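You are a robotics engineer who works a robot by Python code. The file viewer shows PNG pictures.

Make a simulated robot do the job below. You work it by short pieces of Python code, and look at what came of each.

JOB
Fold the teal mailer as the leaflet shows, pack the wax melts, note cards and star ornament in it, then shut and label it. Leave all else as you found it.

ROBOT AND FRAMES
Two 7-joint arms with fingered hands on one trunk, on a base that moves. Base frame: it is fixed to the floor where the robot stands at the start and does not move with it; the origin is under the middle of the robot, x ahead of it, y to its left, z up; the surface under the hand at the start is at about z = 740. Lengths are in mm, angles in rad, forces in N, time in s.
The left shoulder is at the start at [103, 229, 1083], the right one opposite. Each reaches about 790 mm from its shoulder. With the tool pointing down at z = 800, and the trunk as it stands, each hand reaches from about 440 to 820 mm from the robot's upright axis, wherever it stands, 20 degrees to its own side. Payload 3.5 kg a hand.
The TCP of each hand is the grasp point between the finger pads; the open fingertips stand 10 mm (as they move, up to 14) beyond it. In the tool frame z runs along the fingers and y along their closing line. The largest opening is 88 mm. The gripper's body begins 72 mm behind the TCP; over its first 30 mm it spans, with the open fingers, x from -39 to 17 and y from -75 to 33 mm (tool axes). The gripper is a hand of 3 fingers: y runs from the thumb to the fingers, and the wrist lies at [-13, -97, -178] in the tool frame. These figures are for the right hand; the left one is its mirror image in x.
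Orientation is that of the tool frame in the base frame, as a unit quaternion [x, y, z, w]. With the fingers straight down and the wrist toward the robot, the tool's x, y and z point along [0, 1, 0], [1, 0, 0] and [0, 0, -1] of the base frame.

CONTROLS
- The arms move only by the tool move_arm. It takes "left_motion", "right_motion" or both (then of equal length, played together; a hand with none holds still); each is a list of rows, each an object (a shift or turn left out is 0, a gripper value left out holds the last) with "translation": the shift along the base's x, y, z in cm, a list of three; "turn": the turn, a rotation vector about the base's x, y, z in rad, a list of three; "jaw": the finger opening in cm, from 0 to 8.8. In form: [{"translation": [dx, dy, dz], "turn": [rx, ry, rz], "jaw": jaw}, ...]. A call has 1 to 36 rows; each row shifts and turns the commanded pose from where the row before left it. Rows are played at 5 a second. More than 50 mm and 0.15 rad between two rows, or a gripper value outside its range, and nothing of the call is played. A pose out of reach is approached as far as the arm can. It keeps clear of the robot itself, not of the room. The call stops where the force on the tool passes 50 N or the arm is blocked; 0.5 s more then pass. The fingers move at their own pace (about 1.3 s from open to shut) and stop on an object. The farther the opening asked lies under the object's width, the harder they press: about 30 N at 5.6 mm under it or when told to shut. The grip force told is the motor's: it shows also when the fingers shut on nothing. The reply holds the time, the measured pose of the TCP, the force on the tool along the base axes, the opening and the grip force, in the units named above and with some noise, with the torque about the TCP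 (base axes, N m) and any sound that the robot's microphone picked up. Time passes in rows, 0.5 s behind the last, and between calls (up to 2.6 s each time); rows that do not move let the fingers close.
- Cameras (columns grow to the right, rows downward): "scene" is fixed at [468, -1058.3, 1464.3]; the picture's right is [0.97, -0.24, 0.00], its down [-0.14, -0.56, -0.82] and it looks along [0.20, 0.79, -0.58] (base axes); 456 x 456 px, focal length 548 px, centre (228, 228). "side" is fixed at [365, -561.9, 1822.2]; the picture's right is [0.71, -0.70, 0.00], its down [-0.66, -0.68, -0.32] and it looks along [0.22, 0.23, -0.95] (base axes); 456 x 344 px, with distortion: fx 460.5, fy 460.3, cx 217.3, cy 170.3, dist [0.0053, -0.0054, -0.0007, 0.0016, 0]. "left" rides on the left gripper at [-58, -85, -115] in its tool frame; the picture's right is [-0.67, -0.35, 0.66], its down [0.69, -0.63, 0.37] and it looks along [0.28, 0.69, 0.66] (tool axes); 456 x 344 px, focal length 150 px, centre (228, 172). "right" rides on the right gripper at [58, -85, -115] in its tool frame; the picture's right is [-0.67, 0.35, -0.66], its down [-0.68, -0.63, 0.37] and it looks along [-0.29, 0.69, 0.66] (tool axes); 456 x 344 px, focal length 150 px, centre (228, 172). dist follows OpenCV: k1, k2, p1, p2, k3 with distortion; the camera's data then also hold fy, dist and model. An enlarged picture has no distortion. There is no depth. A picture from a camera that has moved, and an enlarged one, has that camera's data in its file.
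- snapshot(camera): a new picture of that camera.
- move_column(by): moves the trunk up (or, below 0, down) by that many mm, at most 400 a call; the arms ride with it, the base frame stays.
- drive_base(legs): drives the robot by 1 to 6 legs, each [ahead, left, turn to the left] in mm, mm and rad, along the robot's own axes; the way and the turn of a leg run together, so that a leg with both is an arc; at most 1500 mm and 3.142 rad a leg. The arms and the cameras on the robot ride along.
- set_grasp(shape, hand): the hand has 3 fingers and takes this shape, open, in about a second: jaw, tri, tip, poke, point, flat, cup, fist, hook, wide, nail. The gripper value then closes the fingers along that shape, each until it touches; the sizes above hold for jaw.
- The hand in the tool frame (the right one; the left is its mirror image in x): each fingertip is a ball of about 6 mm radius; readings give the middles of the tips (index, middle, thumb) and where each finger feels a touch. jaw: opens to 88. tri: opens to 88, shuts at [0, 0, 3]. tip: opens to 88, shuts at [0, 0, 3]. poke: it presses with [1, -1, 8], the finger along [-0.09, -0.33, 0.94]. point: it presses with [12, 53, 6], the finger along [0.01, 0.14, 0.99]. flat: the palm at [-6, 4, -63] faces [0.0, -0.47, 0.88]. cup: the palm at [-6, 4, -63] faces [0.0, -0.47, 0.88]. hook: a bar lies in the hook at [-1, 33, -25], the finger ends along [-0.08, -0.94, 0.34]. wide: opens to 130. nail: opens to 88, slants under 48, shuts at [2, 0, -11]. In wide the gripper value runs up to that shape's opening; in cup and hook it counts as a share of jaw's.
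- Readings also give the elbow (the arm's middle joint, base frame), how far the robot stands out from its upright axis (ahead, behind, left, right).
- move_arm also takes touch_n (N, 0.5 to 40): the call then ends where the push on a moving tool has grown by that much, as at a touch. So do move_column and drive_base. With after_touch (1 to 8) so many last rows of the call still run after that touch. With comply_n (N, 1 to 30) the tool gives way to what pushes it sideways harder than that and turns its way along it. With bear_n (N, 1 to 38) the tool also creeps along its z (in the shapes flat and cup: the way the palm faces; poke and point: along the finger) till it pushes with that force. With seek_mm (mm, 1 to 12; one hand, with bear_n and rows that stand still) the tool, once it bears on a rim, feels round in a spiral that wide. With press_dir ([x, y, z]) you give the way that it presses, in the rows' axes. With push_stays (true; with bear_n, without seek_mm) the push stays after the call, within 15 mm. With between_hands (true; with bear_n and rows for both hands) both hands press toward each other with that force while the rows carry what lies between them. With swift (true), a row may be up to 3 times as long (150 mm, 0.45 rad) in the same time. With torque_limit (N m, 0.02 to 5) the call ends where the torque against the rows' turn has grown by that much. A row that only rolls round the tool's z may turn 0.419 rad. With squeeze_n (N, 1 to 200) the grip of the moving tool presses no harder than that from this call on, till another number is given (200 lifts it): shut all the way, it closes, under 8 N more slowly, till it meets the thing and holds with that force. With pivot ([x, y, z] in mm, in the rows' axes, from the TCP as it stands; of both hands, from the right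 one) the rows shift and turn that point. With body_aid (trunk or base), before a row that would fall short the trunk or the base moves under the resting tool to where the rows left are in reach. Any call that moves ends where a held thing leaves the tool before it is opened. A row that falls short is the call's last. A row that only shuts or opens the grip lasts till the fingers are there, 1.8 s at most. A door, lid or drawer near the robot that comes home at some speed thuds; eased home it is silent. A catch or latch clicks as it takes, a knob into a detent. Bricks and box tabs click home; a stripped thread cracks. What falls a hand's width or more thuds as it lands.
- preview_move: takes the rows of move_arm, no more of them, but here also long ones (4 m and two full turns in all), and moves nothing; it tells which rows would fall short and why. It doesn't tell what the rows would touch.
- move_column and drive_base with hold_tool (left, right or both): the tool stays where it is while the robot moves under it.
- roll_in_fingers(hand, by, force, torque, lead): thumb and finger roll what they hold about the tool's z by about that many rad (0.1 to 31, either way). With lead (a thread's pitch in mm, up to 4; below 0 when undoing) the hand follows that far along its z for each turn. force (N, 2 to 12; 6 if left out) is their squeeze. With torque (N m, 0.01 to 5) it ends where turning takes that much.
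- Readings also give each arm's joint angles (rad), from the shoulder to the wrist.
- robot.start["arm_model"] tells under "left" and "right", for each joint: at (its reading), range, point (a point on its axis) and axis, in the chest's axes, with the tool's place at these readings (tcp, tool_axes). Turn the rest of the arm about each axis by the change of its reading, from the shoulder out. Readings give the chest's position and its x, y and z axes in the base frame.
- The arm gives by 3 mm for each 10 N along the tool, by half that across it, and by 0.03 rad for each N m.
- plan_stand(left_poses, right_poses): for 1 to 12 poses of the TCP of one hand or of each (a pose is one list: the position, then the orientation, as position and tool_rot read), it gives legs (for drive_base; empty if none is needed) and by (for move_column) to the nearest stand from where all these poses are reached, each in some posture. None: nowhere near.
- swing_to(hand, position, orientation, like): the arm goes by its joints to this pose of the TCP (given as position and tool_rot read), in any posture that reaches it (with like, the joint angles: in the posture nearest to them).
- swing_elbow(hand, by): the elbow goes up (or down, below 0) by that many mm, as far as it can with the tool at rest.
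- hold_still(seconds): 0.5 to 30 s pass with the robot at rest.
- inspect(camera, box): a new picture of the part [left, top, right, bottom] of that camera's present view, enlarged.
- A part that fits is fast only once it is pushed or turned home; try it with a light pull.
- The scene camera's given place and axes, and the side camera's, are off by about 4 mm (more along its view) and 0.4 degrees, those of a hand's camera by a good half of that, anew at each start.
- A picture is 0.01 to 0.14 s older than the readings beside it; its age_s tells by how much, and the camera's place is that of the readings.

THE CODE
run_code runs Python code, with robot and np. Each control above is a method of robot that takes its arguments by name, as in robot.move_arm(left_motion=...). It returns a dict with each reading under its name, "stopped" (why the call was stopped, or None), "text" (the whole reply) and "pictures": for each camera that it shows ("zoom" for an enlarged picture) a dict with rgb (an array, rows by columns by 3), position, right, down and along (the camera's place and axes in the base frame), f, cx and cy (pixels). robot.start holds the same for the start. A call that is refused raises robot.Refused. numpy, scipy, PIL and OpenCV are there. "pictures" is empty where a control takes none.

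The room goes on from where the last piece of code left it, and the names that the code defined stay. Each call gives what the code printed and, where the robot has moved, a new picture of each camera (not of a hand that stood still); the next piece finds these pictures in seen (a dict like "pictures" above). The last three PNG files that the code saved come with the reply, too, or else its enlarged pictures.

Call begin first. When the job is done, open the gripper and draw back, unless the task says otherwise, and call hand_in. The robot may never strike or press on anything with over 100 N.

Request:
begin()

```text
The code runs in /workdir/runs/start0.
t: 0.0
left_position: [461.1, -75.2, 1132.9]
left_tool_rot: [0.707, 0.707, -0.001, -0.001]
left_wrist_force: [0.1, -0.5, -0.4]
left_moment: [0.01, 0.01, -0.01]
left_finger_gap: 87.7
left_gripper_force: 0.2
left_shape: jaw
left_fingertips: [[-5.2, 48.8, 2.9], [9.2, 49.4, 2.6], [0.2, -50.0, 0.5]]
left_joint angles: [2.623, 0.632, -1.534, 1.597, -1.943, 1.772, -2.182]
left_elbow: [311.3, 220.1, 1302.6]
right_position: [389.8, -403.5, 894.3]
right_tool_rot: [0.706, 0.708, -0.001, -0.001]
right_wrist_force: [0.4, 1.0, -0.6]
right_moment: [-0.02, 0.02, -0.04]
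right_finger_gap: 87.3
right_gripper_force: 0.1
right_shape: jaw
right_fingertips: [[4.6, 48.9, 2.6], [-8.6, 49.7, 3.0], [-0.4, -49.1, 1.0]]
right_joint angles: [0.408, 2.564, -0.745, 2.409, 0.754, -0.12, 1.63]
right_elbow: [101.2, -423.3, 1290.4]
trunk travel left (down, up): [-144.0, 311.0]
robot x, y, heading: [1.1, 1.3, 0.0]
stands out: [525.0, 235.0, 296.0, 498.0]
chest position: [48.4, -0.8, 1060.2]
chest axes: [[0.9672, 0.0004, -0.2541], [0.0, 1.0, 0.0015], [0.2541, -0.0014, 0.9672]]
at 0 s; pictures: scene, right, left, side
```

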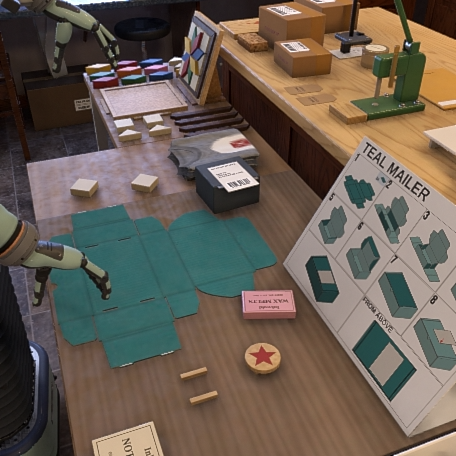

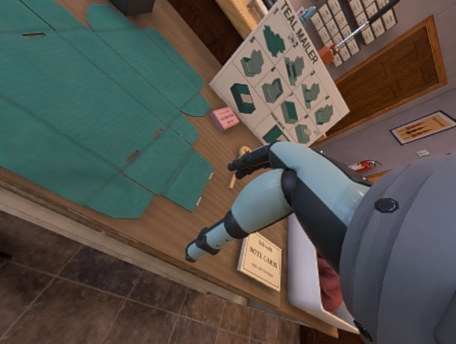

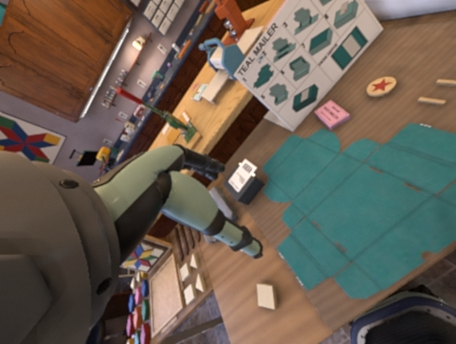

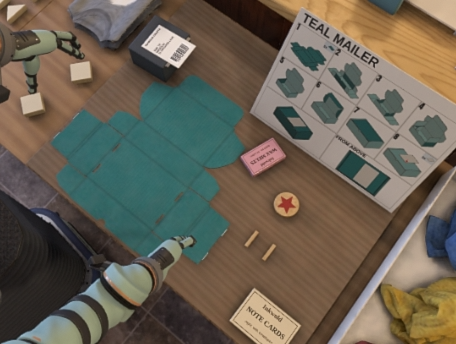

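```python
import numpy as np, time
from PIL import Image
r=robot.inspect(camera="side", box=[245,0,456,215])
print(r['text'])
Image.fromarray(r['pictures']['zoom']['rgb']).save('a.png')
r=robot.inspect(camera="scene", box=[276,130,456,440])
Image.fromarray(r['pictures']['zoom']['rgb']).save('b.png')
print(r['pictures']['zoom']['rgb'].shape)
print(robot.start.keys())
```

```text
1.61 times; it has an f, cx and cy of its own
(456, 456, 3)
dict_keys(['stopped', 'text', 't', 'left_position', 'left_tool_rot', 'left_wrist_force', 'left_moment', 'left_finger_gap', 'left_gripper_force', 'left_shape', 'left_fingertips', 'left_joint angles', 'left_elbow', 'right_position', 'right_tool_rot', 'right_wrist_force', 'right_moment', 'right_finger_gap', 'right_gripper_force', 'right_shape', 'right_fingertips', 'right_joint angles', 'right_elbow', 'trunk travel left (down, up)', 'robot x, y, heading', 'stands out', 'chest position', 'chest axes', 'pictures', 'arm_model'])
at 0 s; pictures: a.png, b.png
```

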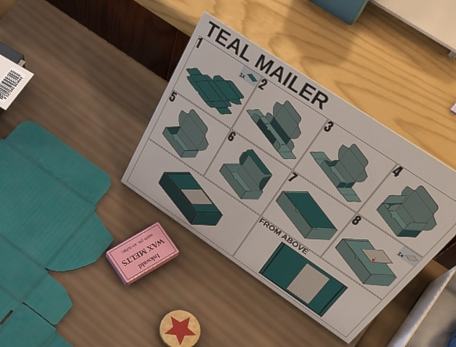

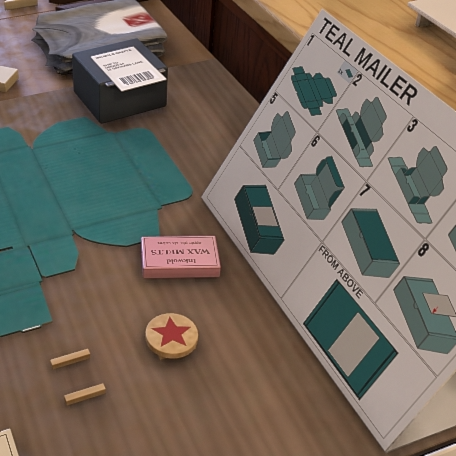

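```python
def zoom(cam,box):
    r=robot.inspect(camera=cam, box=[int(b) for b in box]); return r['pictures']['zoom']
def sheet(ims,name,cols=2):
    h=max(i.shape[0] for i in ims); w=max(i.shape[1] for i in ims)
    rows=(len(ims)+cols-1)//cols
    S=np.zeros((rows*h,cols*w,3),np.uint8)
    for k,i in enumerate(ims):
        S[(k//cols)*h:(k//cols)*h+i.shape[0],(k%cols)*w:(k%cols)*w+i.shape[1]]=i
    Image.fromarray(S).save(name)
cs=[(307,55),(346,78),(385,103),(428,132),(290,82),(327,108),(365,132),(403,162),(293,123),(362,173)]
ims=[zoom('side',[max(0,min(x-36,456-72)),y-27,max(0,min(x-36,456-72))+72,y+27])['rgb'] for x,y in cs]
sheet(ims[:4],'a.png');sheet(ims[4:8],'b.png');sheet(ims[8:],'c.png')
```

```text
at 0 s; pictures: a.png, b.png, c.png
```

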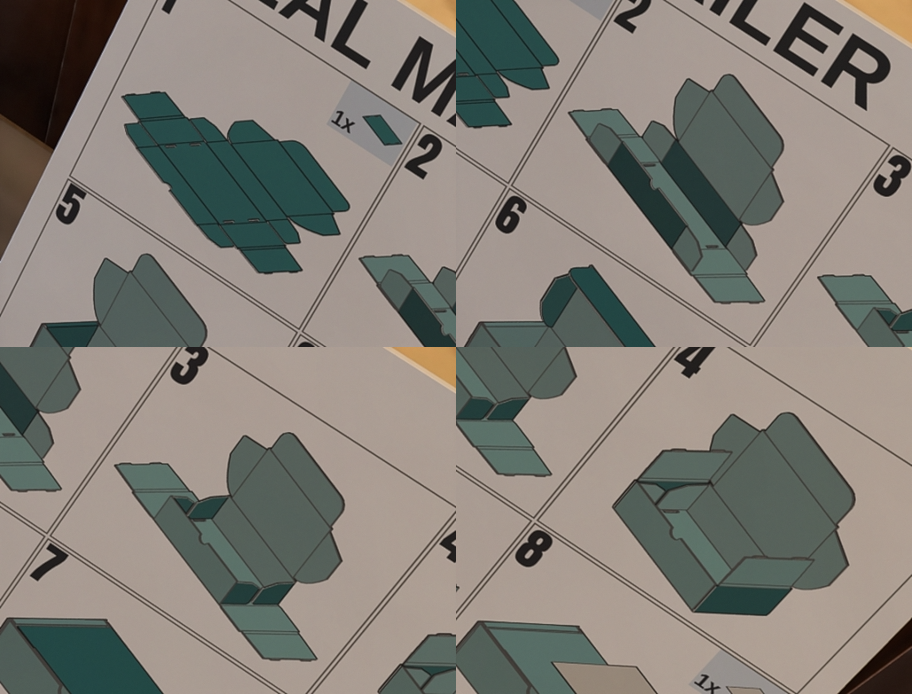

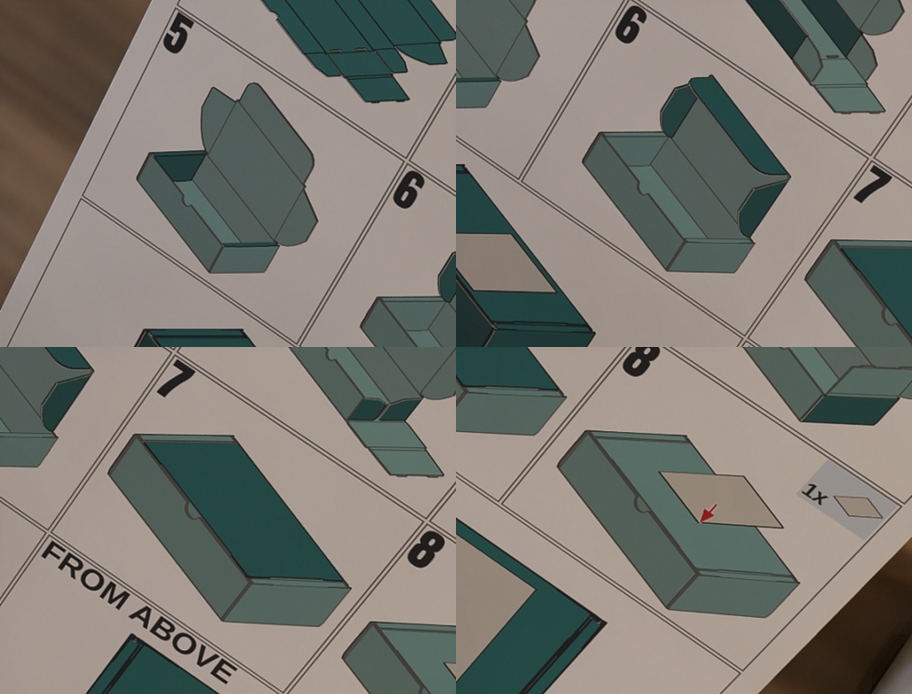

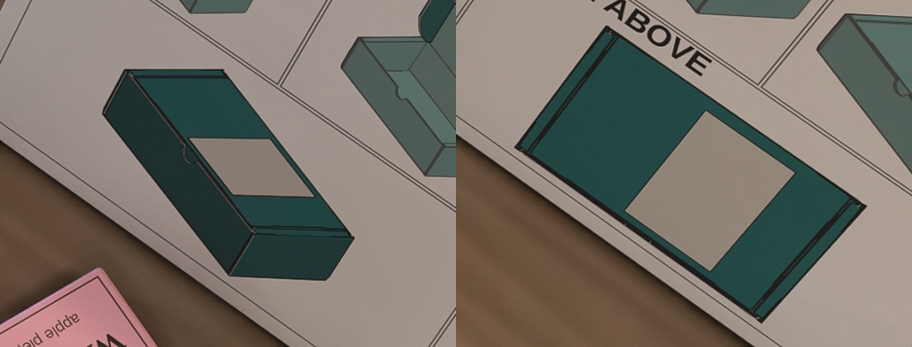

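```python
import cv2
def mosaic(cam,box,nx,ny):
    x0,y0,x1,y1=box
    w=(x1-x0)/nx;h=(y1-y0)/ny
    return [zoom(cam,[x0+i*w,y0+j*h,x0+(i+1)*w,y0+(j+1)*h]) for j in range(ny) for i in range(nx)]
def proj(p,P):
    P=np.asarray(P,float);d=P-np.array(p['position'])
    z=d@np.array(p['along']);return np.stack([p['cx']+p['f']*(d@np.array(p['right']))/z,p['cy']+p.get('fy',p['f'])*(d@np.array(p['down']))/z],-1)
def ray(p,u,v):
    d=np.array(p['along'])+np.array(p['right'])*(u-p['cx'])/p['f']+np.array(p['down'])*(v-p['cy'])/p.get('fy',p['f'])
    return np.array(p['position'],float),d/np.linalg.norm(d)
def atz(p,u,v,z):
    o,d=ray(p,u,v);return o+d*(z-o[2])/d[2]
z=zoom('side',[40,60,260,280]);print({k:v for k,v in z.items() if k!='rgb'},z['rgb'].shape)
A=mosaic('side',[40,60,280,270],2,2)
sheet([a['rgb'] for a in A],'a.png')
B=mosaic('scene',[20,150,300,430],2,2)
sheet([a['rgb'] for a in B],'b.png')
print({k:v for k,v in A[0].items() if k!='rgb'})
print({k:v for k,v in robot.start['pictures']['side'].items() if k!='rgb'})
print(robot.start['arm_model'])
```

```text
{'position': array([ 365. , -561.9, 1822.2]), 'right': array([ 0.713 , -0.7012,  0.    ]), 'down': array([-0.6649, -0.676 , -0.3177]), 'along': array([ 0.2228,  0.2265, -0.9482]), 'f': 725.4, 'cx': 334.1, 'cy': 173.6, 'age_s': 0.072} (347, 456, 3)
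{'position': array([ 365. , -561.9, 1822.2]), 'right': array([ 0.713 , -0.7012,  0.    ]), 'down': array([-0.6649, -0.676 , -0.3177]), 'along': array([ 0.2228,  0.2265, -0.9482]), 'f': 1520.4, 'cx': 615.4, 'cy': 364.0, 'age_s': 0.072}
{'position': array([ 365. , -561.9, 1822.2]), 'right': array([ 0.713 , -0.7012,  0.    ]), 'down': array([-0.6649, -0.676 , -0.3177]), 'along': array([ 0.2228,  0.2265, -0.9482]), 'f': 460.5, 'cx': 217.3, 'cy': 170.3, 'fy': 460.3, 'dist': array([ 0.0053, -0.0054, -0.0007,  0.0016,  0.    ]), 'model': 'radial', 'age_s': 0.072}
{'left': {'at': [2.6234, 0.63129, -1.53362, 1.59645, -1.94185, 1.77133, -2.18096], 'range': [[-1.15192, 2.96706], [-0.40143, 2.56563], [-2.56563, 2.56563], [0.03491, 2.51327], [-2.86234, 2.86234], [-2.86234, 2.86234], [-3.00197, 3.00197]], 'point': [[36.5, 174.6, 0.3], [46.3, 231.0, 35.8], [88.4, 237.3, 115.5], [190.3, 223.2, 301.8], [214.4, 133.6, 326.1], [237.0, -59.5, 323.6], [280.3, -59.6, 289.6]], 'axis': [[0.0006, -0.9558, -0.2941], [-0.8702, -0.1454, 0.4708], [-0.4657, -0.0691, -0.8822], [0.8756, 0.1086, -0.4707], [-0.1163, 0.9931, 0.0128], [0.0454, 0.4978, 0.8661], [-0.7863, 0.0015, 0.6178]], 'slides': [False, False, False, False, False, False, False], 'tcp': [376.2, -72.5, 176.5], 'tool_axes': [[0.0003, 1.0, -0.0019], [0.9666, 0.0002, 0.2562], [0.2562, -0.0019, -0.9666]]}, 'right': {'at': [0.40788, 2.56424, -0.74508, 2.40925, 0.75363, -0.1199, 1.63084], 'range': [[-1.15192, 2.96706], [-0.40143, 2.56563], [-2.56563, 2.56563], [0.03491, 2.51327], [-2.86234, 2.86234], [-2.86234, 2.86234], [-3.00197, 3.00197]], 'point': [[36.4, -171.4, 0.8], [44.3, -238.3, 2.5], [21.1, -288.9, 73.7], [-7.4, -420.6, 238.4], [77.9, -432.1, 196.1], [229.5, -412.2, 76.1], [272.8, -412.3, 42.1]], 'axis': [[-0.0013, -0.9549, 0.2969], [-0.9168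, -0.1174, -0.3816], [-0.2562, -0.5601, 0.7878], [0.3965, 0.6824, 0.6141], [0.78, 0.1024, -0.6174], [0.9274, 0.0533, 0.3703], [0.7862, -0.0012, -0.618]], 'slides': [False, False, False, False, False, False, False], 'tcp': [368.7, -399.8, -71.1], 'tool_axes': [[-0.0004, 1.0, -0.0024], [0.9667, 0.001, 0.2559], [0.2559, -0.0023, -0.9667]]}}
at 0 s; pictures: a.png, b.png
```

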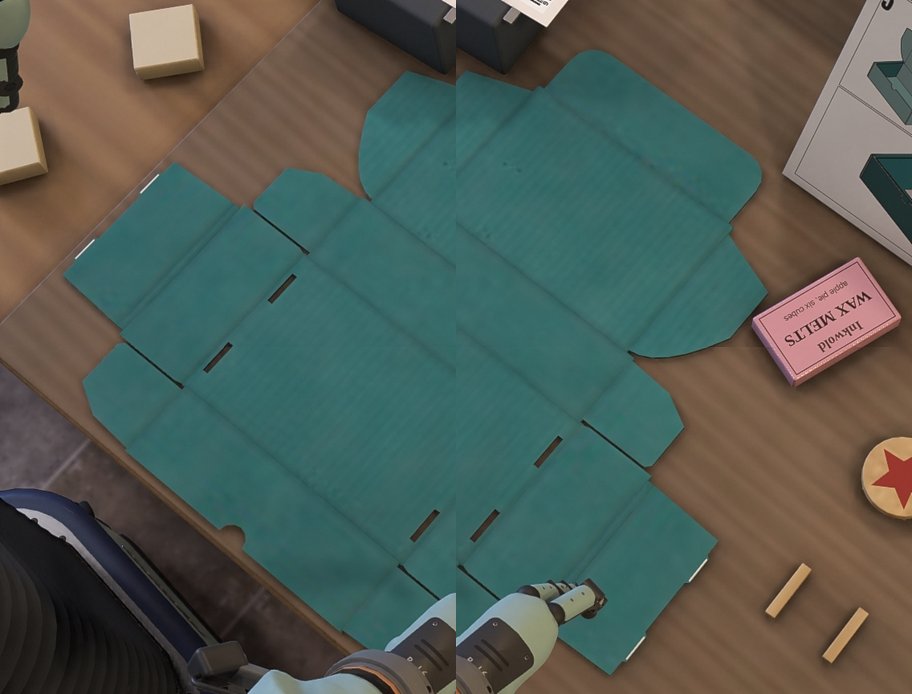

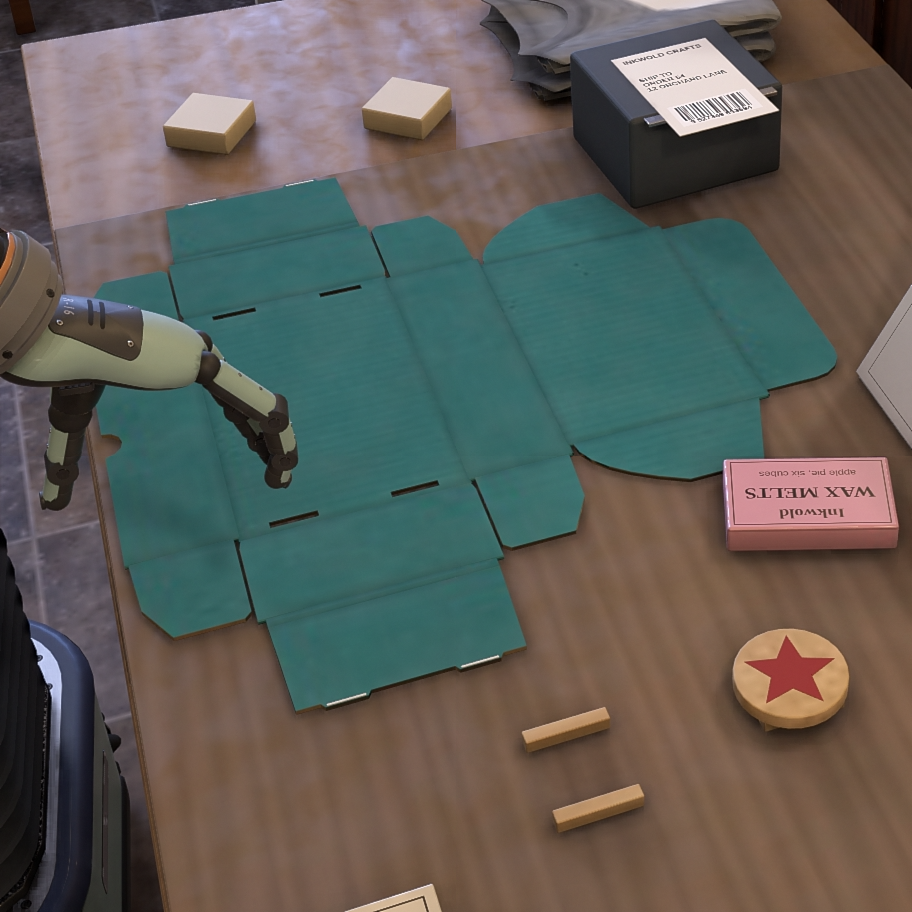

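```python
def tri(obs):
    M=np.zeros((3,3));b=np.zeros(3)
    for p,u,v in obs:
        o,d=ray(p,u,v);Q=np.eye(3)-np.outer(d,d);M+=Q;b+=Q@o
    X=np.linalg.solve(M,b)
    return X,[np.round(np.linalg.norm(np.cross(X-ray(p,u,v)[0],ray(p,u,v)[1])),1) for p,u,v in obs]
def ortho(pics,xr,yr,z,s=2.0,grid=50):
    # up=+x, left=+y
    H=int((xr[1]-xr[0])*s);W=int((yr[1]-yr[0])*s)
    X=xr[1]-(np.arange(H)+.5)/s;Y=yr[1]-(np.arange(W)+.5)/s
    P=np.stack([np.repeat(X[:,None],W,1),np.repeat(Y[None],H,0),np.full((H,W),z)],-1)
    out=np.zeros((H,W,3),np.uint8)
    for p in pics:
        uv=proj(p,P).astype(np.float32)-0.5
        h,w=p['rgb'].shape[:2]
        m=(uv[...,0]>=-.5)&(uv[...,0]<=w-.5)&(uv[...,1]>=-.5)&(uv[...,1]<=h-.5)&(((P-p['position'])@p['along'])>0)
        im=cv2.remap(p['rgb'],uv[...,0],uv[...,1],cv2.INTER_CUBIC,borderMode=cv2.BORDER_REPLICATE)
        out[m]=im[m]
    if grid:
        for x in range(int(np.ceil(xr[0]/grid)*grid),int(xr[1]),grid):
            r=int((xr[1]-x)*s)
            for y in range(int(np.ceil(yr[0]/grid)*grid),int(yr[1]),grid):
                c=int((yr[1]-y)*s);cv2.drawMarker(out,(c,r),(255,255,0),cv2.MARKER_CROSS,7,1)
            cv2.putText(out,str(x),(2,r+4),0,0.4,(255,255,255),1)
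        for y in range(int(np.ceil(yr[0]/grid)*grid),int(yr[1]),grid):
            c=int((yr[1]-y)*s);cv2.putText(out,str(y),(c-16,12),0,0.4,(255,255,255),1)
    return out
def save(im,n): Image.fromarray(im).save(n)
save(ortho(A,(350,850),(-470,80),740),'a.png')
save(ortho(B,(350,850),(-470,80),740),'b.png')
# slots
print(tri([(A[0],282,289),(B[0],340,290)]))
print(tri([(A[0],218,357-0),(B[0],234,314)]))
print(tri([(A[3],548-456,451-347),(B[2],415,488-456)]))
print(tri([(A[3],485-456,525-347),(B[2],294,519-456)]))
print(tri([(A[1],767-456,292),(B[3],762-456,458-456)]))
```

```text
(array([480.22587695, -96.13101761, 773.28587055]), [np.float64(3.6), np.float64(3.6)])
(array([ 412.12867841, -103.18069933,  771.63558771]), [np.float64(3.3), np.float64(3.3)])
(array([ 504.2977833 , -292.91971999,  770.14593447]), [np.float64(2.9), np.float64(2.9)])
(array([ 435.75308913, -301.08641472,  769.66433015]), [np.float64(2.9), np.float64(2.9)])
(array([ 702.46315596, -318.31682944,  771.70317136]), [np.float64(2.5), np.float64(2.5)])
at 0 s; pictures: a.png, b.png
```

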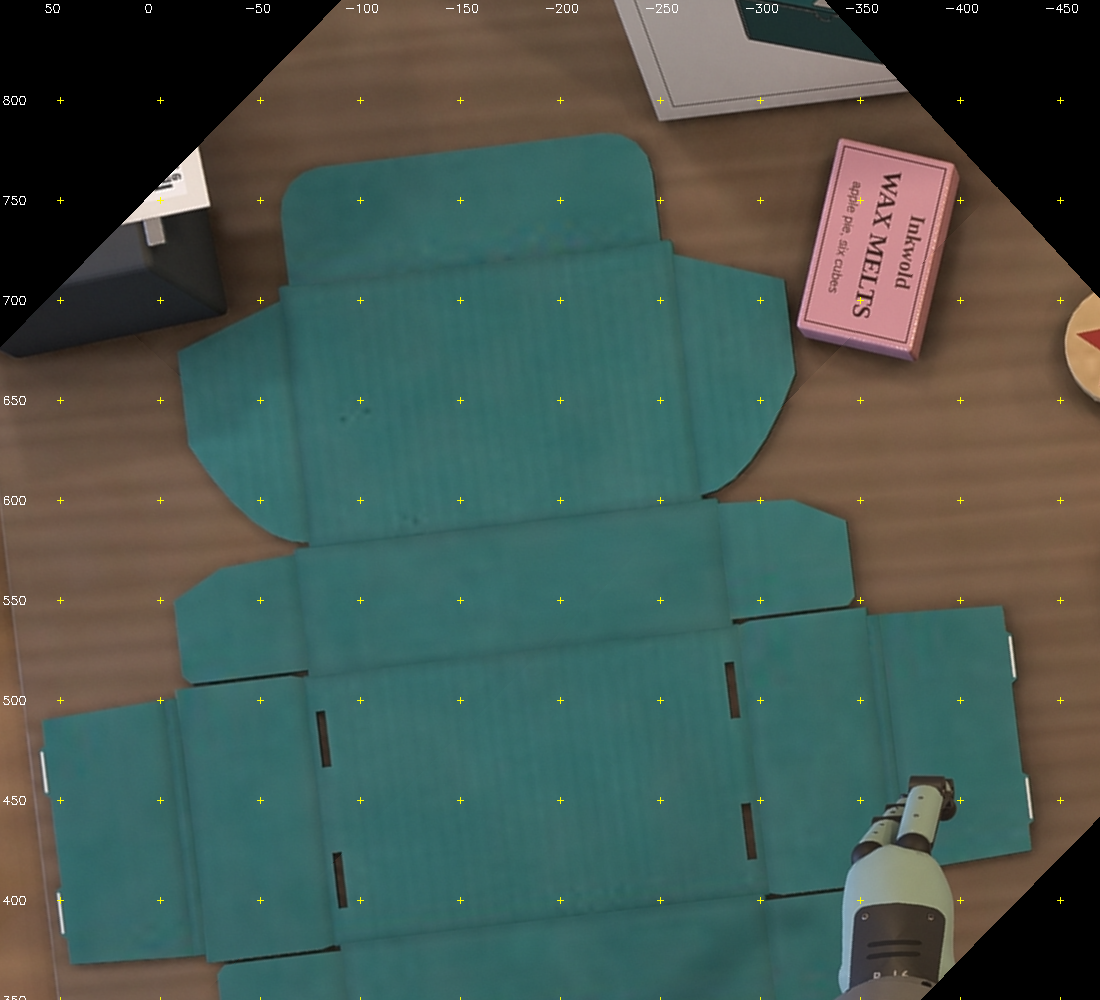

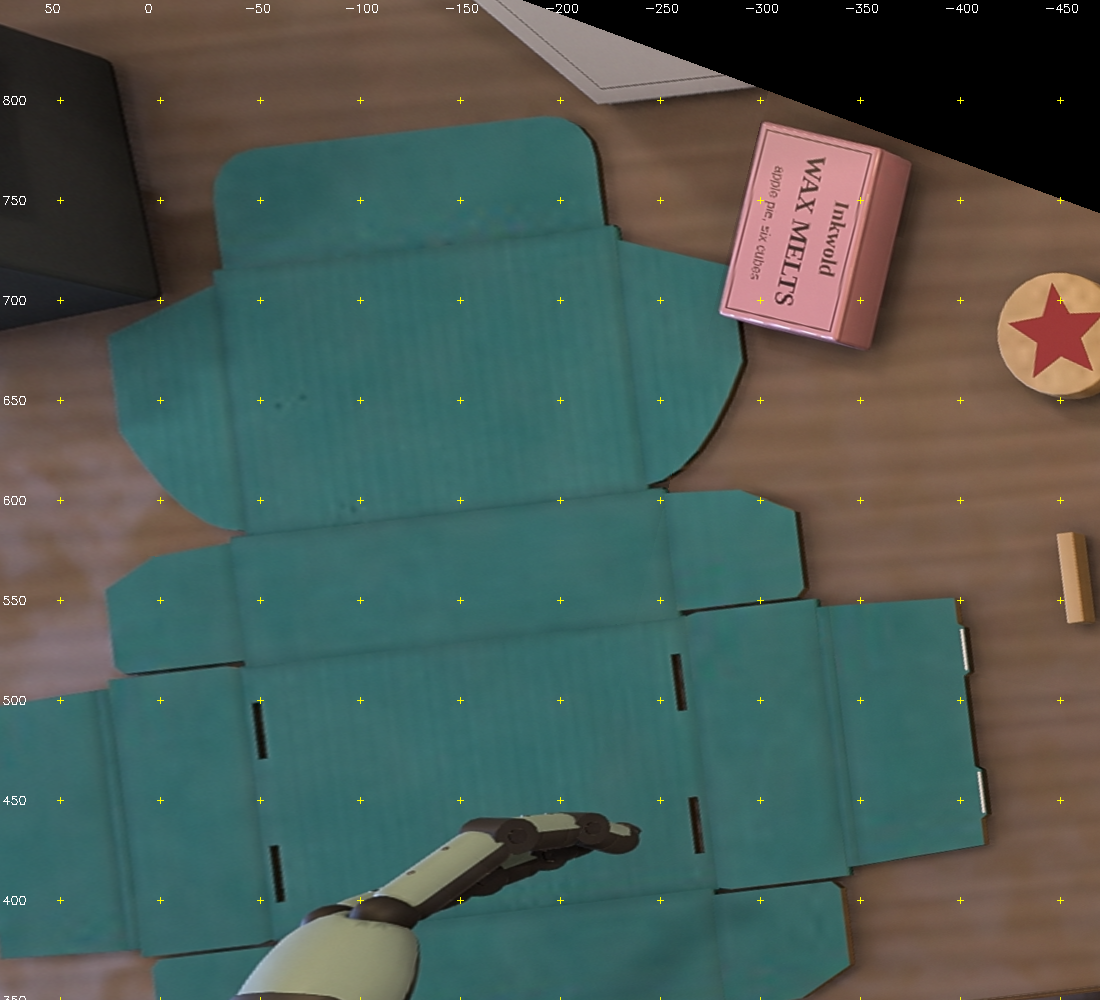

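```python
Z1=zoom('scene',[170,340,300,420]);Z2=zoom('scene',[70,376,190,456]);Z3=zoom('scene',[185,145,275,220]);Z4=zoom('scene',[60,160,170,215])
sheet([Z1['rgb'],Z2['rgb'],Z3['rgb'],Z4['rgb']],'a.png')
Z5=zoom('side',[225,180,325,270]);Z6=zoom('side',[215,270,315,344]);Z7=zoom('side',[120,10,210,90]);Z8=zoom('side',[0,40,110,130])
sheet([Z5['rgb'],Z6['rgb'],Z7['rgb'],Z8['rgb']],'b.png')
Z9=zoom('right',[200,200,320,300]);Z10=zoom('right',[200,130,280,200]);Z11=zoom('right',[100,110,230,230]);Z12=zoom('left',[210,140,290,215])
sheet([Z9['rgb'],Z10['rgb'],Z11['rgb'],Z12['rgb']],'c.png')
```

```text
at 0 s; pictures: a.png, b.png, c.png
```

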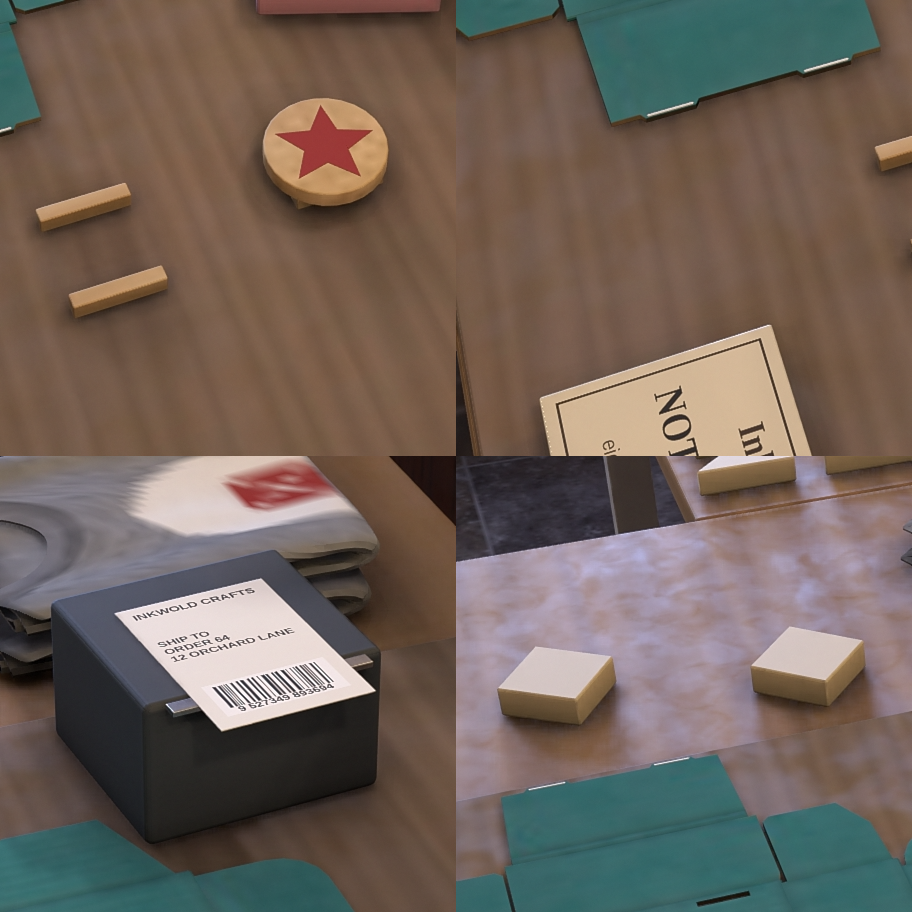

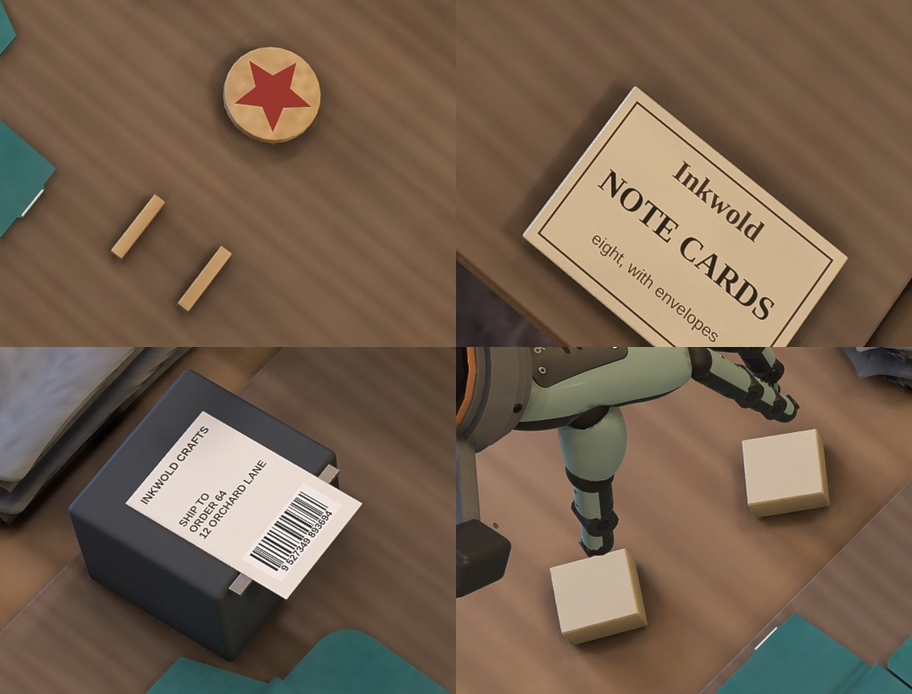

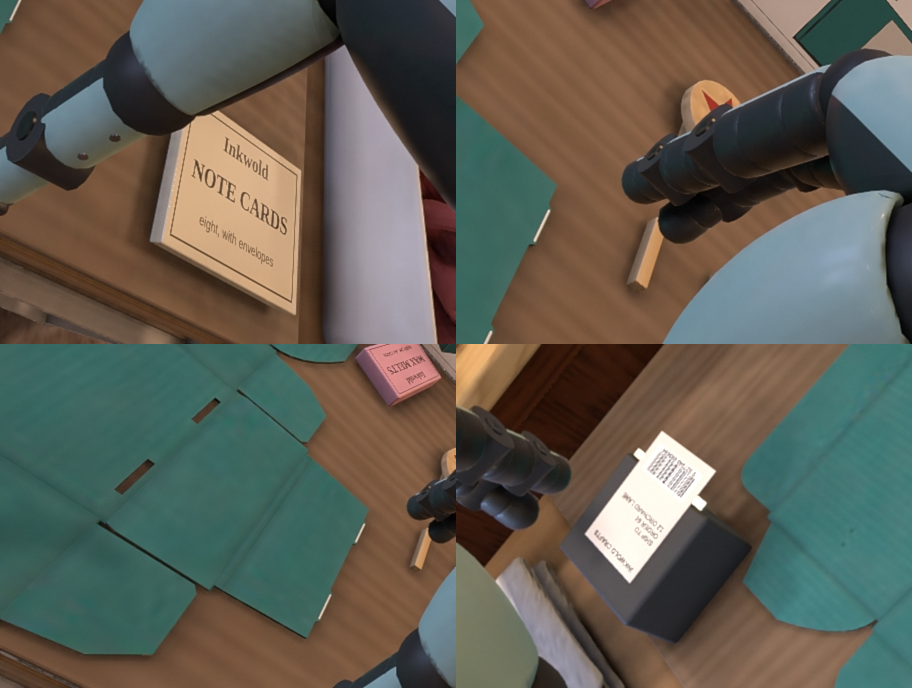

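```python
from scipy.spatial.transform import Rotation as Rot, Slerp
import pickle
np.set_printoptions(precision=2,suppress=True,linewidth=160)
S=dict(robot.start)
LOG=[]
def upd(r):
    for k,v in r.items():
        if k!='pictures': S[k]=v
    LOG.append({k:v for k,v in r.items() if k!='pictures'})
    return r
def pos(h): return np.array(S[h+'_position'],float)
def rot(h): return Rot.from_quat(S[h+'_tool_rot'])
def tips(h): return pos(h)+rot(h).apply(np.array(S[h+'_fingertips'],float))
def force(h): return np.array(S[h+'_wrist_force'],float)
def st(*hs):
    for h in hs or ('left','right'):
        print(h[0].upper(),'t',S['t'],'p',pos(h),'F',force(h),'gap',S[h+'_finger_gap'],'gf',S[h+'_gripper_force'],'z',rot(h).apply([0,0,1]),'y',rot(h).apply([0,1,0]))
    if S.get('stopped'): print('STOP',S['stopped'])
R0=Rot.from_matrix(np.array([[0,1,0],[1,0,0],[0,0,-1]],float).T)
def rows_between(p0,r0,p1,r1,step=30,astep=0.12,n=None):
    d=np.array(p1,float)-p0; w=(r1*r0.inv()).as_rotvec()
    if n is None: n=max(1,int(np.ceil(max(np.linalg.norm(d)/step,np.linalg.norm(w)/astep))))
    return [{'translation':(d/n/10).tolist(),'turn':(w/n).tolist()} for _ in range(n)]
def go(h,p=None,r=None,step=30,astep=0.12,jaw=None,hold=0,**kw):
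    p=pos(h) if p is None else np.array(p,float); r=rot(h) if r is None else r
    rows=rows_between(pos(h),rot(h),p,r,step,astep)+[{} for _ in range(hold)]
    rows=[dict({'translation':[0,0,0]},**x) for x in rows]
    if jaw is not None: rows[0]['jaw']=jaw/10
    while rows:
        res=upd(robot.move_arm(**{h+'_motion':rows[:36]},**kw));rows=rows[36:]
        if res['stopped']: break
    return res
full=mosaic('side',[0,0,456,344],3,3)
save(ortho(full,(200,1000),(-800,300),755,s=1.0),'a.png')
print(S['text'])
```

```text
t: 0.0
left_position: [461.1, -75.2, 1132.9]
left_tool_rot: [0.707, 0.707, -0.001, -0.001]
left_wrist_force: [0.1, -0.5, -0.4]
left_moment: [0.01, 0.01, -0.01]
left_finger_gap: 87.7
left_gripper_force: 0.2
left_shape: jaw
left_fingertips: [[-5.2, 48.8, 2.9], [9.2, 49.4, 2.6], [0.2, -50.0, 0.5]]
left_joint angles: [2.623, 0.632, -1.534, 1.597, -1.943, 1.772, -2.182]
left_elbow: [311.3, 220.1, 1302.6]
right_position: [389.8, -403.5, 894.3]
right_tool_rot: [0.706, 0.708, -0.001, -0.001]
right_wrist_force: [0.4, 1.0, -0.6]
right_moment: [-0.02, 0.02, -0.04]
right_finger_gap: 87.3
right_gripper_force: 0.1
right_shape: jaw
right_fingertips: [[4.6, 48.9, 2.6], [-8.6, 49.7, 3.0], [-0.4, -49.1, 1.0]]
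right_joint angles: [0.408, 2.564, -0.745, 2.409, 0.754, -0.12, 1.63]
right_elbow: [101.2, -423.3, 1290.4]
trunk travel left (down, up): [-144.0, 311.0]
robot x, y, heading: [1.1, 1.3, 0.0]
stands out: [525.0, 235.0, 296.0, 498.0]
chest position: [48.4, -0.8, 1060.2]
chest axes: [[0.9672, 0.0004, -0.2541], [0.0, 1.0, 0.0015], [0.2541, -0.0014, 0.9672]]
at 0 s; pictures: a.png
```

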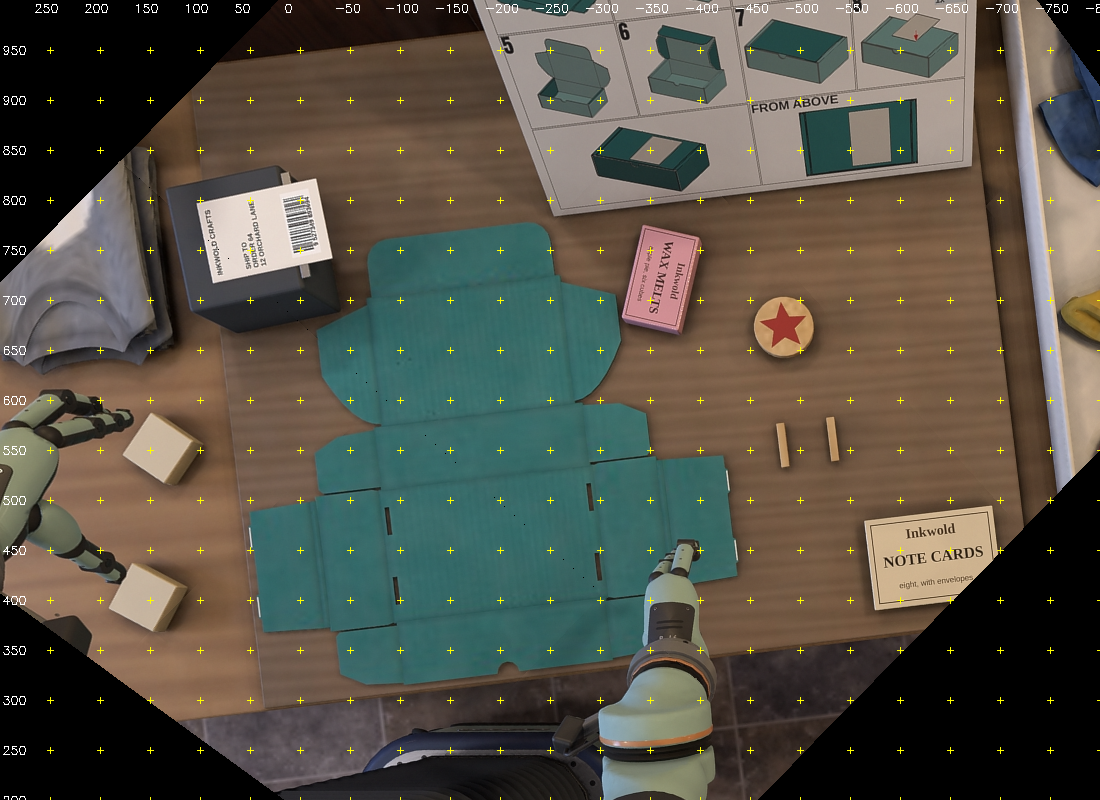

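```python
r=upd(robot.set_grasp(shape='poke',hand='right'));print(r['text'])
r=go('right',[450,-490,830]);st('right');print(tips('right'))
```

```text
t: 1.6
left_position: [460.9, -74.8, 1133.3]
left_tool_rot: [0.707, 0.707, -0.001, -0.001]
left_wrist_force: [0.1, -0.5, -0.6]
left_moment: [0.03, -0.01, 0.02]
left_finger_gap: 87.7
left_gripper_force: 0.0
left_shape: jaw
left_fingertips: [[-5.2, 48.8, 2.9], [9.2, 49.4, 2.6], [0.2, -50.0, 0.5]]
left_joint angles: [2.625, 0.632, -1.534, 1.595, -1.941, 1.773, -2.183]
left_elbow: [311.3, 220.1, 1302.6]
right_position: [389.7, -403.4, 894.6]
right_tool_rot: [0.706, 0.708, 0.0, -0.001]
right_wrist_force: [0.1, -0.1, 0.1]
right_moment: [0.02, 0.0, 0.01]
right_finger_gap: 0.1
right_gripper_force: 0.0
right_shape: poke
right_fingertips: [[1.5, 4.3, 3.4], [-7.4, -1.6, -34.5], [7.9, 1.7, -31.9]]
right_joint angles: [0.407, 2.567, -0.745, 2.409, 0.754, -0.115, 1.63]
right_elbow: [103.8, -422.2, 1295.2]
trunk travel left (down, up): [-144.0, 311.0]
robot x, y, heading: [1.1, 1.3, 0.0]
stands out: [525.0, 235.0, 296.0, 497.0]
chest position: [48.4, -0.8, 1060.2]
chest axes: [[0.9672, 0.0004, -0.2541], [0.0, 1.0, 0.0015], [0.2541, -0.0014, 0.9672]]
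R t 3.9 p [ 449.7 -485.4  827.3] F [-0.7 -0.5  0.9] gap 0.1 gf 0.1 z [-0.  0. -1.] y [ 1.  0. -0.]
[[ 450.19 -483.7   824.8 ]
 [ 446.27 -491.36  865.8 ]
 [ 446.83 -480.06  862.01]]
at 4 s; pictures: scene, right, side
```

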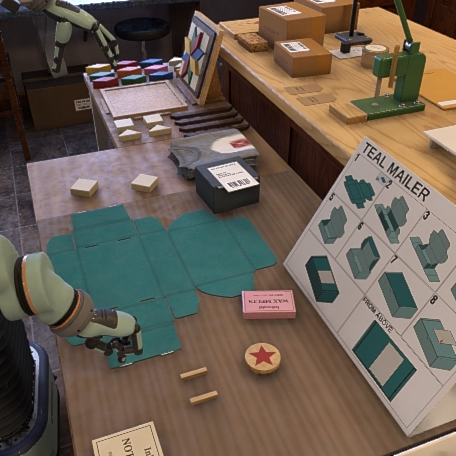

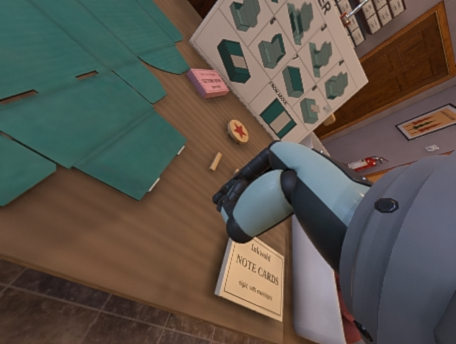

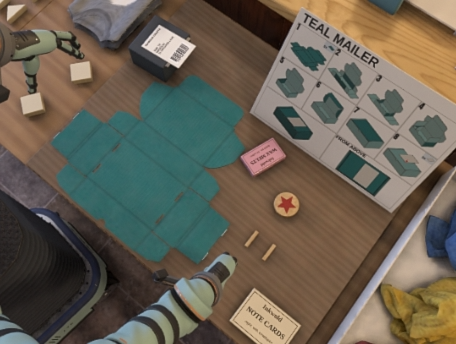

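```python
print(r['text'][-700:])
r=go('right',[450,-490,790]);st('right')
r=go('right',[450,-490,730],step=3,touch_n=2);st('right');print(tips('right'));print(r['text'])
r=upd(robot.hold_still(seconds=0.5));st('right')
```

```text
[449.7, -485.4, 827.3]
right_tool_rot: [0.706, 0.708, 0.0, -0.001]
right_wrist_force: [-0.7, -0.5, 0.9]
right_moment: [-0.01, 0.01, 0.02]
right_finger_gap: 0.1
right_gripper_force: 0.1
right_shape: poke
right_fingertips: [[1.7, 0.5, 2.5], [-5.9, -3.5, -38.5], [5.4, -2.9, -34.7]]
right_joint angles: [-0.082, 2.307, -0.452, 1.967, 0.7, 0.005, 1.501]
right_elbow: [166.1, -474.1, 1229.0]
right joints allow a turn about the tool's z of: [2.094, -2.269]
trunk travel left (down, up): [-144.0, 311.0]
robot x, y, heading: [1.1, 1.3, 0.0]
stands out: [525.0, 235.0, 296.0, 560.0]
chest position: [48.5, -1.0, 1060.2]
chest axes: [[0.9672, 0.0005, -0.2542], [0.0, 1.0, 0.0017], [0.2542, -0.0016, 0.9672]]
R t 4.7 p [ 450.2 -493.1  794.1] F [-0.3 -0.2 -0.3] gap 0.1 gf 0.0 z [-0.  0. -1.] y [ 1.  0. -0.]
R t 8.0 p [ 449.8 -490.6  757.9] F [0.2 0.5 1.1] gap 0.1 gf 0.1 z [-0.  0. -1.] y [ 1.  0. -0.]
STOP stopped in row 14 (right hand): the force on the tool changed by as much as was asked; the commanded pose now lies on the row's line, as far along as the tool got
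[[ 449.09 -488.3   754.7 ]
 [ 446.37 -496.56  796.4 ]
 [ 446.93 -485.26  792.61]]
t: 8.0
left_position: [461.1, -75.2, 1132.8]
left_tool_rot: [0.707, 0.707, -0.001, -0.001]
left_wrist_force: [-0.6, 0.3, -0.3]
left_moment: [-0.05, -0.01, -0.03]
left_finger_gap: 87.7
left_gripper_force: 0.2
left_shape: jaw
left_fingertips: [[-5.2, 48.8, 2.9], [9.2, 49.4, 2.6], [0.2, -50.0, 0.5]]
left_joint angles: [2.623, 0.632, -1.534, 1.597, -1.941, 1.772, -2.182]
left_elbow: [309.9, 222.2, 1304.9]
right_position: [449.8, -490.6, 757.9]
right_tool_rot: [0.706, 0.708, 0.0, -0.001]
right_wrist_force: [0.2, 0.5, 1.1]
right_moment: [0.0, -0.02, 0.02]
right_finger_gap: 0.1
right_gripper_force: 0.1
right_shape: poke
right_fingertips: [[2.3, -0.7, 3.2], [-5.9, -3.5, -38.5], [5.4, -2.9, -34.7]]
right_touch: [[4.0, 3.2, 9.0], -, -]
right_joint angles: [-0.674, 2.073, 0.131, 1.845, 0.648, -0.136, 1.45]
right_elbow: [161.0, -510.9, 1153.7]
right joints allow a turn about the tool's z of: [1.92, -1.222]
trunk travel left (down, up): [-144.0, 311.0]
robot x, y, heading: [1.1, 1.3, 0.0]
stands out: [525.0, 235.0, 296.0, 584.0]
chest position: [49.8, -1.6, 1060.2]
chest axes: [[0.9671, 0.0004, -0.2543], [0.0, 1.0, 0.0017], [0.2543, -0.0016, 0.9671]]
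stopped in row 14 (right hand): the force on the tool changed by as much as was asked; the commanded pose now lies on the row's line, as far along as the tool got
R t 8.5 p [ 449.8 -490.6  757.9] F [0.2 0.7 1.4] gap 0.1 gf 0.0 z [-0.  0. -1.] y [ 1.  0. -0.]
at 8 s; pictures: scene, right, side
```

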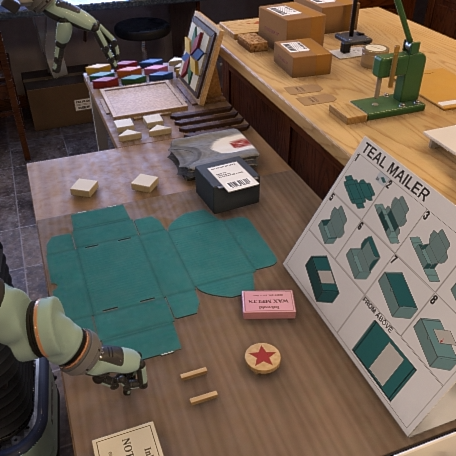

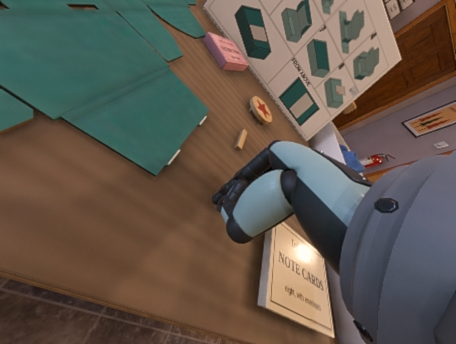

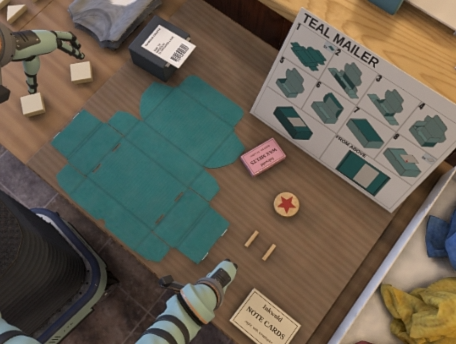

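```python
TZ=749.0
Z=[zoom('right',[130,125,206,182]),zoom('right',[160,85,236,142]),zoom('right',[0,85,76,142]),zoom('right',[125,15,201,72])]
sheet([z['rgb'] for z in Z],'a.png')
Z=[zoom('scene',[100,315,176,391]),zoom('scene',[50,290,126,366]),zoom('scene',[150,265,226,341]),zoom('scene',[210,230,286,306])]
sheet([z['rgb'] for z in Z],'b.png')
Z=[zoom('scene',[105,340,181,416])]
print({k:v for k,v in Z[0].items() if k!='rgb'})
```

```text
{'position': array([  468. , -1058.3,  1464.3]), 'right': array([ 0.97, -0.24,  0.  ]), 'down': array([-0.14, -0.56, -0.82]), 'along': array([ 0.2 ,  0.79, -0.58]), 'f': 3290.4, 'cx': 738.0, 'cy': -672.0, 'age_s': 0.061}
at 8 s; pictures: a.png, b.png
```

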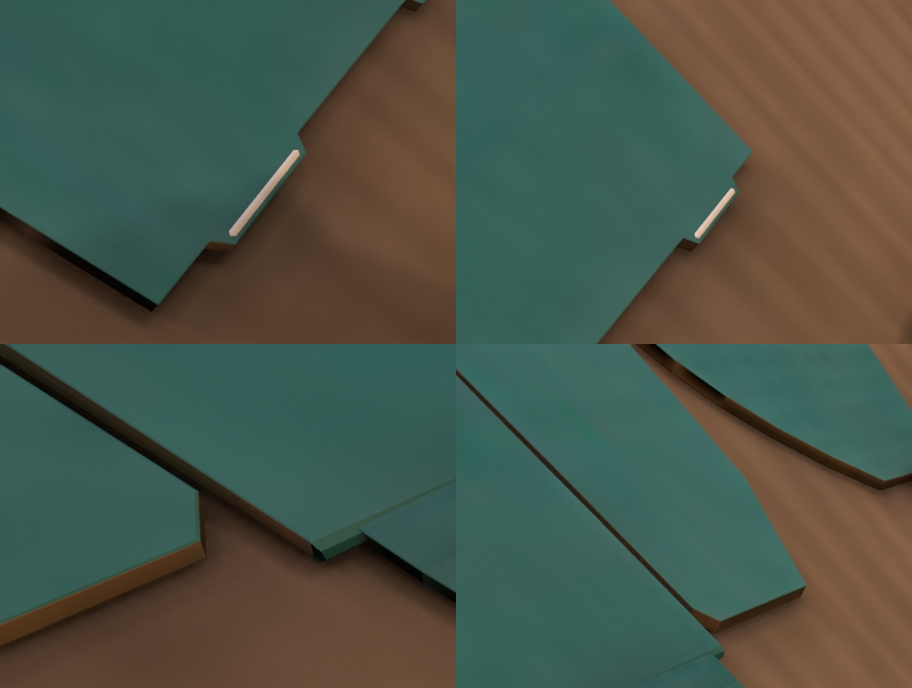

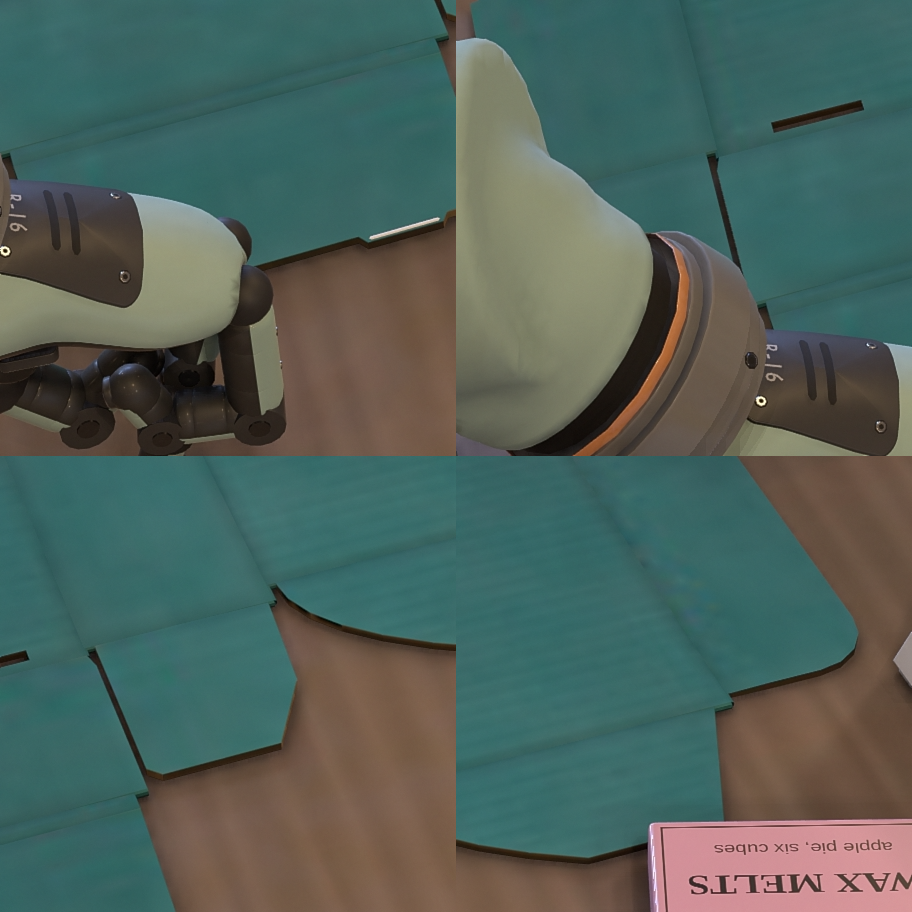

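```python
CMD={h:[pos(h),rot(h)] for h in ('left','right')}
def sync(*hs):
    for h in hs or ('left','right'): CMD[h]=[pos(h),rot(h)]
def cp(h): return CMD[h][0].copy()
def cr(h): return CMD[h][1]
def play(paths,jaws=None,**kw):
    # paths: {hand:[(p,R),...]} absolute poses, one per row
    n=max(len(v) for v in paths.values())
    paths={h:list(v)+[v[-1]]*(n-len(v)) for h,v in paths.items()}
    i=0
    while i<n:
        args={}
        for h,v in paths.items():
            p,r=CMD[h];rows=[]
            for k,(p1,r1) in enumerate(v[i:i+36]):
                row={'translation':((np.array(p1)-p)/10).tolist(),'turn':(r1*r.inv()).as_rotvec().tolist()}
                if jaws and h in jaws:
                    j=jaws[h]
                    if np.isscalar(j):
                        if i+k==0: row['jaw']=j/10
                    elif i+k<len(j) and j[i+k] is not None: row['jaw']=j[i+k]/10
                rows.append(row);p,r=np.array(p1,float),r1
            args[h+'_motion']=rows
        res=upd(robot.move_arm(**args,**kw))
        if res['stopped'] or any(k in kw for k in('bear_n','comply_n')):
            sync(*paths.keys())
            if res['stopped']: break
        else:
            for h,v in paths.items(): CMD[h]=[np.array(v[min(i+35,n-1)][0],float),v[min(i+35,n-1)][1]]
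        i+=36
    extra=[l for l in res['text'].split('\n') if not any(l.startswith(k) for k in('t:','left_','right_','trunk','robot x','stands','chest','left joints','right joints'))]
    if extra: print('>>',' | '.join(extra))
    return res
def line(p0,r0,p1,r1,step=30,astep=0.12,n=None):
    p0=np.array(p0,float);p1=np.array(p1,float);w=(r1*r0.inv()).as_rotvec()
    if n is None: n=max(1,int(np.ceil(max(np.linalg.norm(p1-p0)/step,np.linalg.norm(w)/astep))))
    return [(p0+(p1-p0)*k/n,Rot.from_rotvec(w*k/n)*r0) for k in range(1,n+1)]
def go(h,p=None,r=None,step=30,astep=0.12,jaw=None,hold=0,**kw):
    p=cp(h) if p is None else np.array(p,float); r=cr(h) if r is None else r
    path=line(cp(h),cr(h),p,r,step,astep);path+=[path[-1]]*hold
    return play({h:path},None if jaw is None else {h:jaw},**kw)
def rel(h,d,**kw): return go(h,cp(h)+np.array(d,float),**kw)
def wait(s=0.6): return upd(robot.hold_still(seconds=s))
def Rz(d): return Rot.from_euler('z',d,degrees=True)
def Ry(d): return Rot.from_euler('y',d,degrees=True)
def Rx(d): return Rot.from_euler('x',d,degrees=True)
VIEWS=[]
def grab(h):
    wait(0.6)
    pics=mosaic(h,[0,0,456,344],3,3)
    VIEWS.append(dict(cam=h,p=pos(h),r=rot(h),pics=pics));return pics
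grab('left');grab('right')
go('right',[450,-490,830],R0);grab('right');st('right')
go('right',[520,-400,860],Rz(25)*R0);grab('right');st('right')
go('right',[560,-280,880],Rz(0)*R0);grab('right');st('right')
save(ortho(VIEWS[-1]['pics'],(300,850),(-470,80),752,s=1.6),'a.png')
save(ortho(VIEWS[-2]['pics'],(300,850),(-470,80),752,s=1.6),'b.png')
save(ortho(VIEWS[0]['pics'],(300,850),(-470,80),752,s=1.6),'c.png')
```

```text
R t 11.4 p [ 449.2 -490.2  829.4] F [ 0.1 -0.3  0.3] gap 0.1 gf 0.1 z [-0.  0. -1.] y [ 1.  0. -0.]
R t 13.3 p [ 522.2 -399.8  857.7] F [ 0.3  0.  -0.4] gap 0.1 gf 0.0 z [ 0. -0. -1.] y [0.91 0.42 0.  ]
>> right hand out of reach, approached as far as the arm can: row 3 (row 3: joint 2, 7 at its end (1 is at the shoulder); short by 19.0 mm and 0.07 rad)
R t 15.2 p [ 540.8 -346.6  869.2] F [-0.2 -0.3  0.6] gap 0.1 gf 0.2 z [-0.    0.01 -1.  ] y [ 0.97  0.24 -0.  ]
at 15 s; pictures: scene, right, side, a.png, b.png, c.png
```

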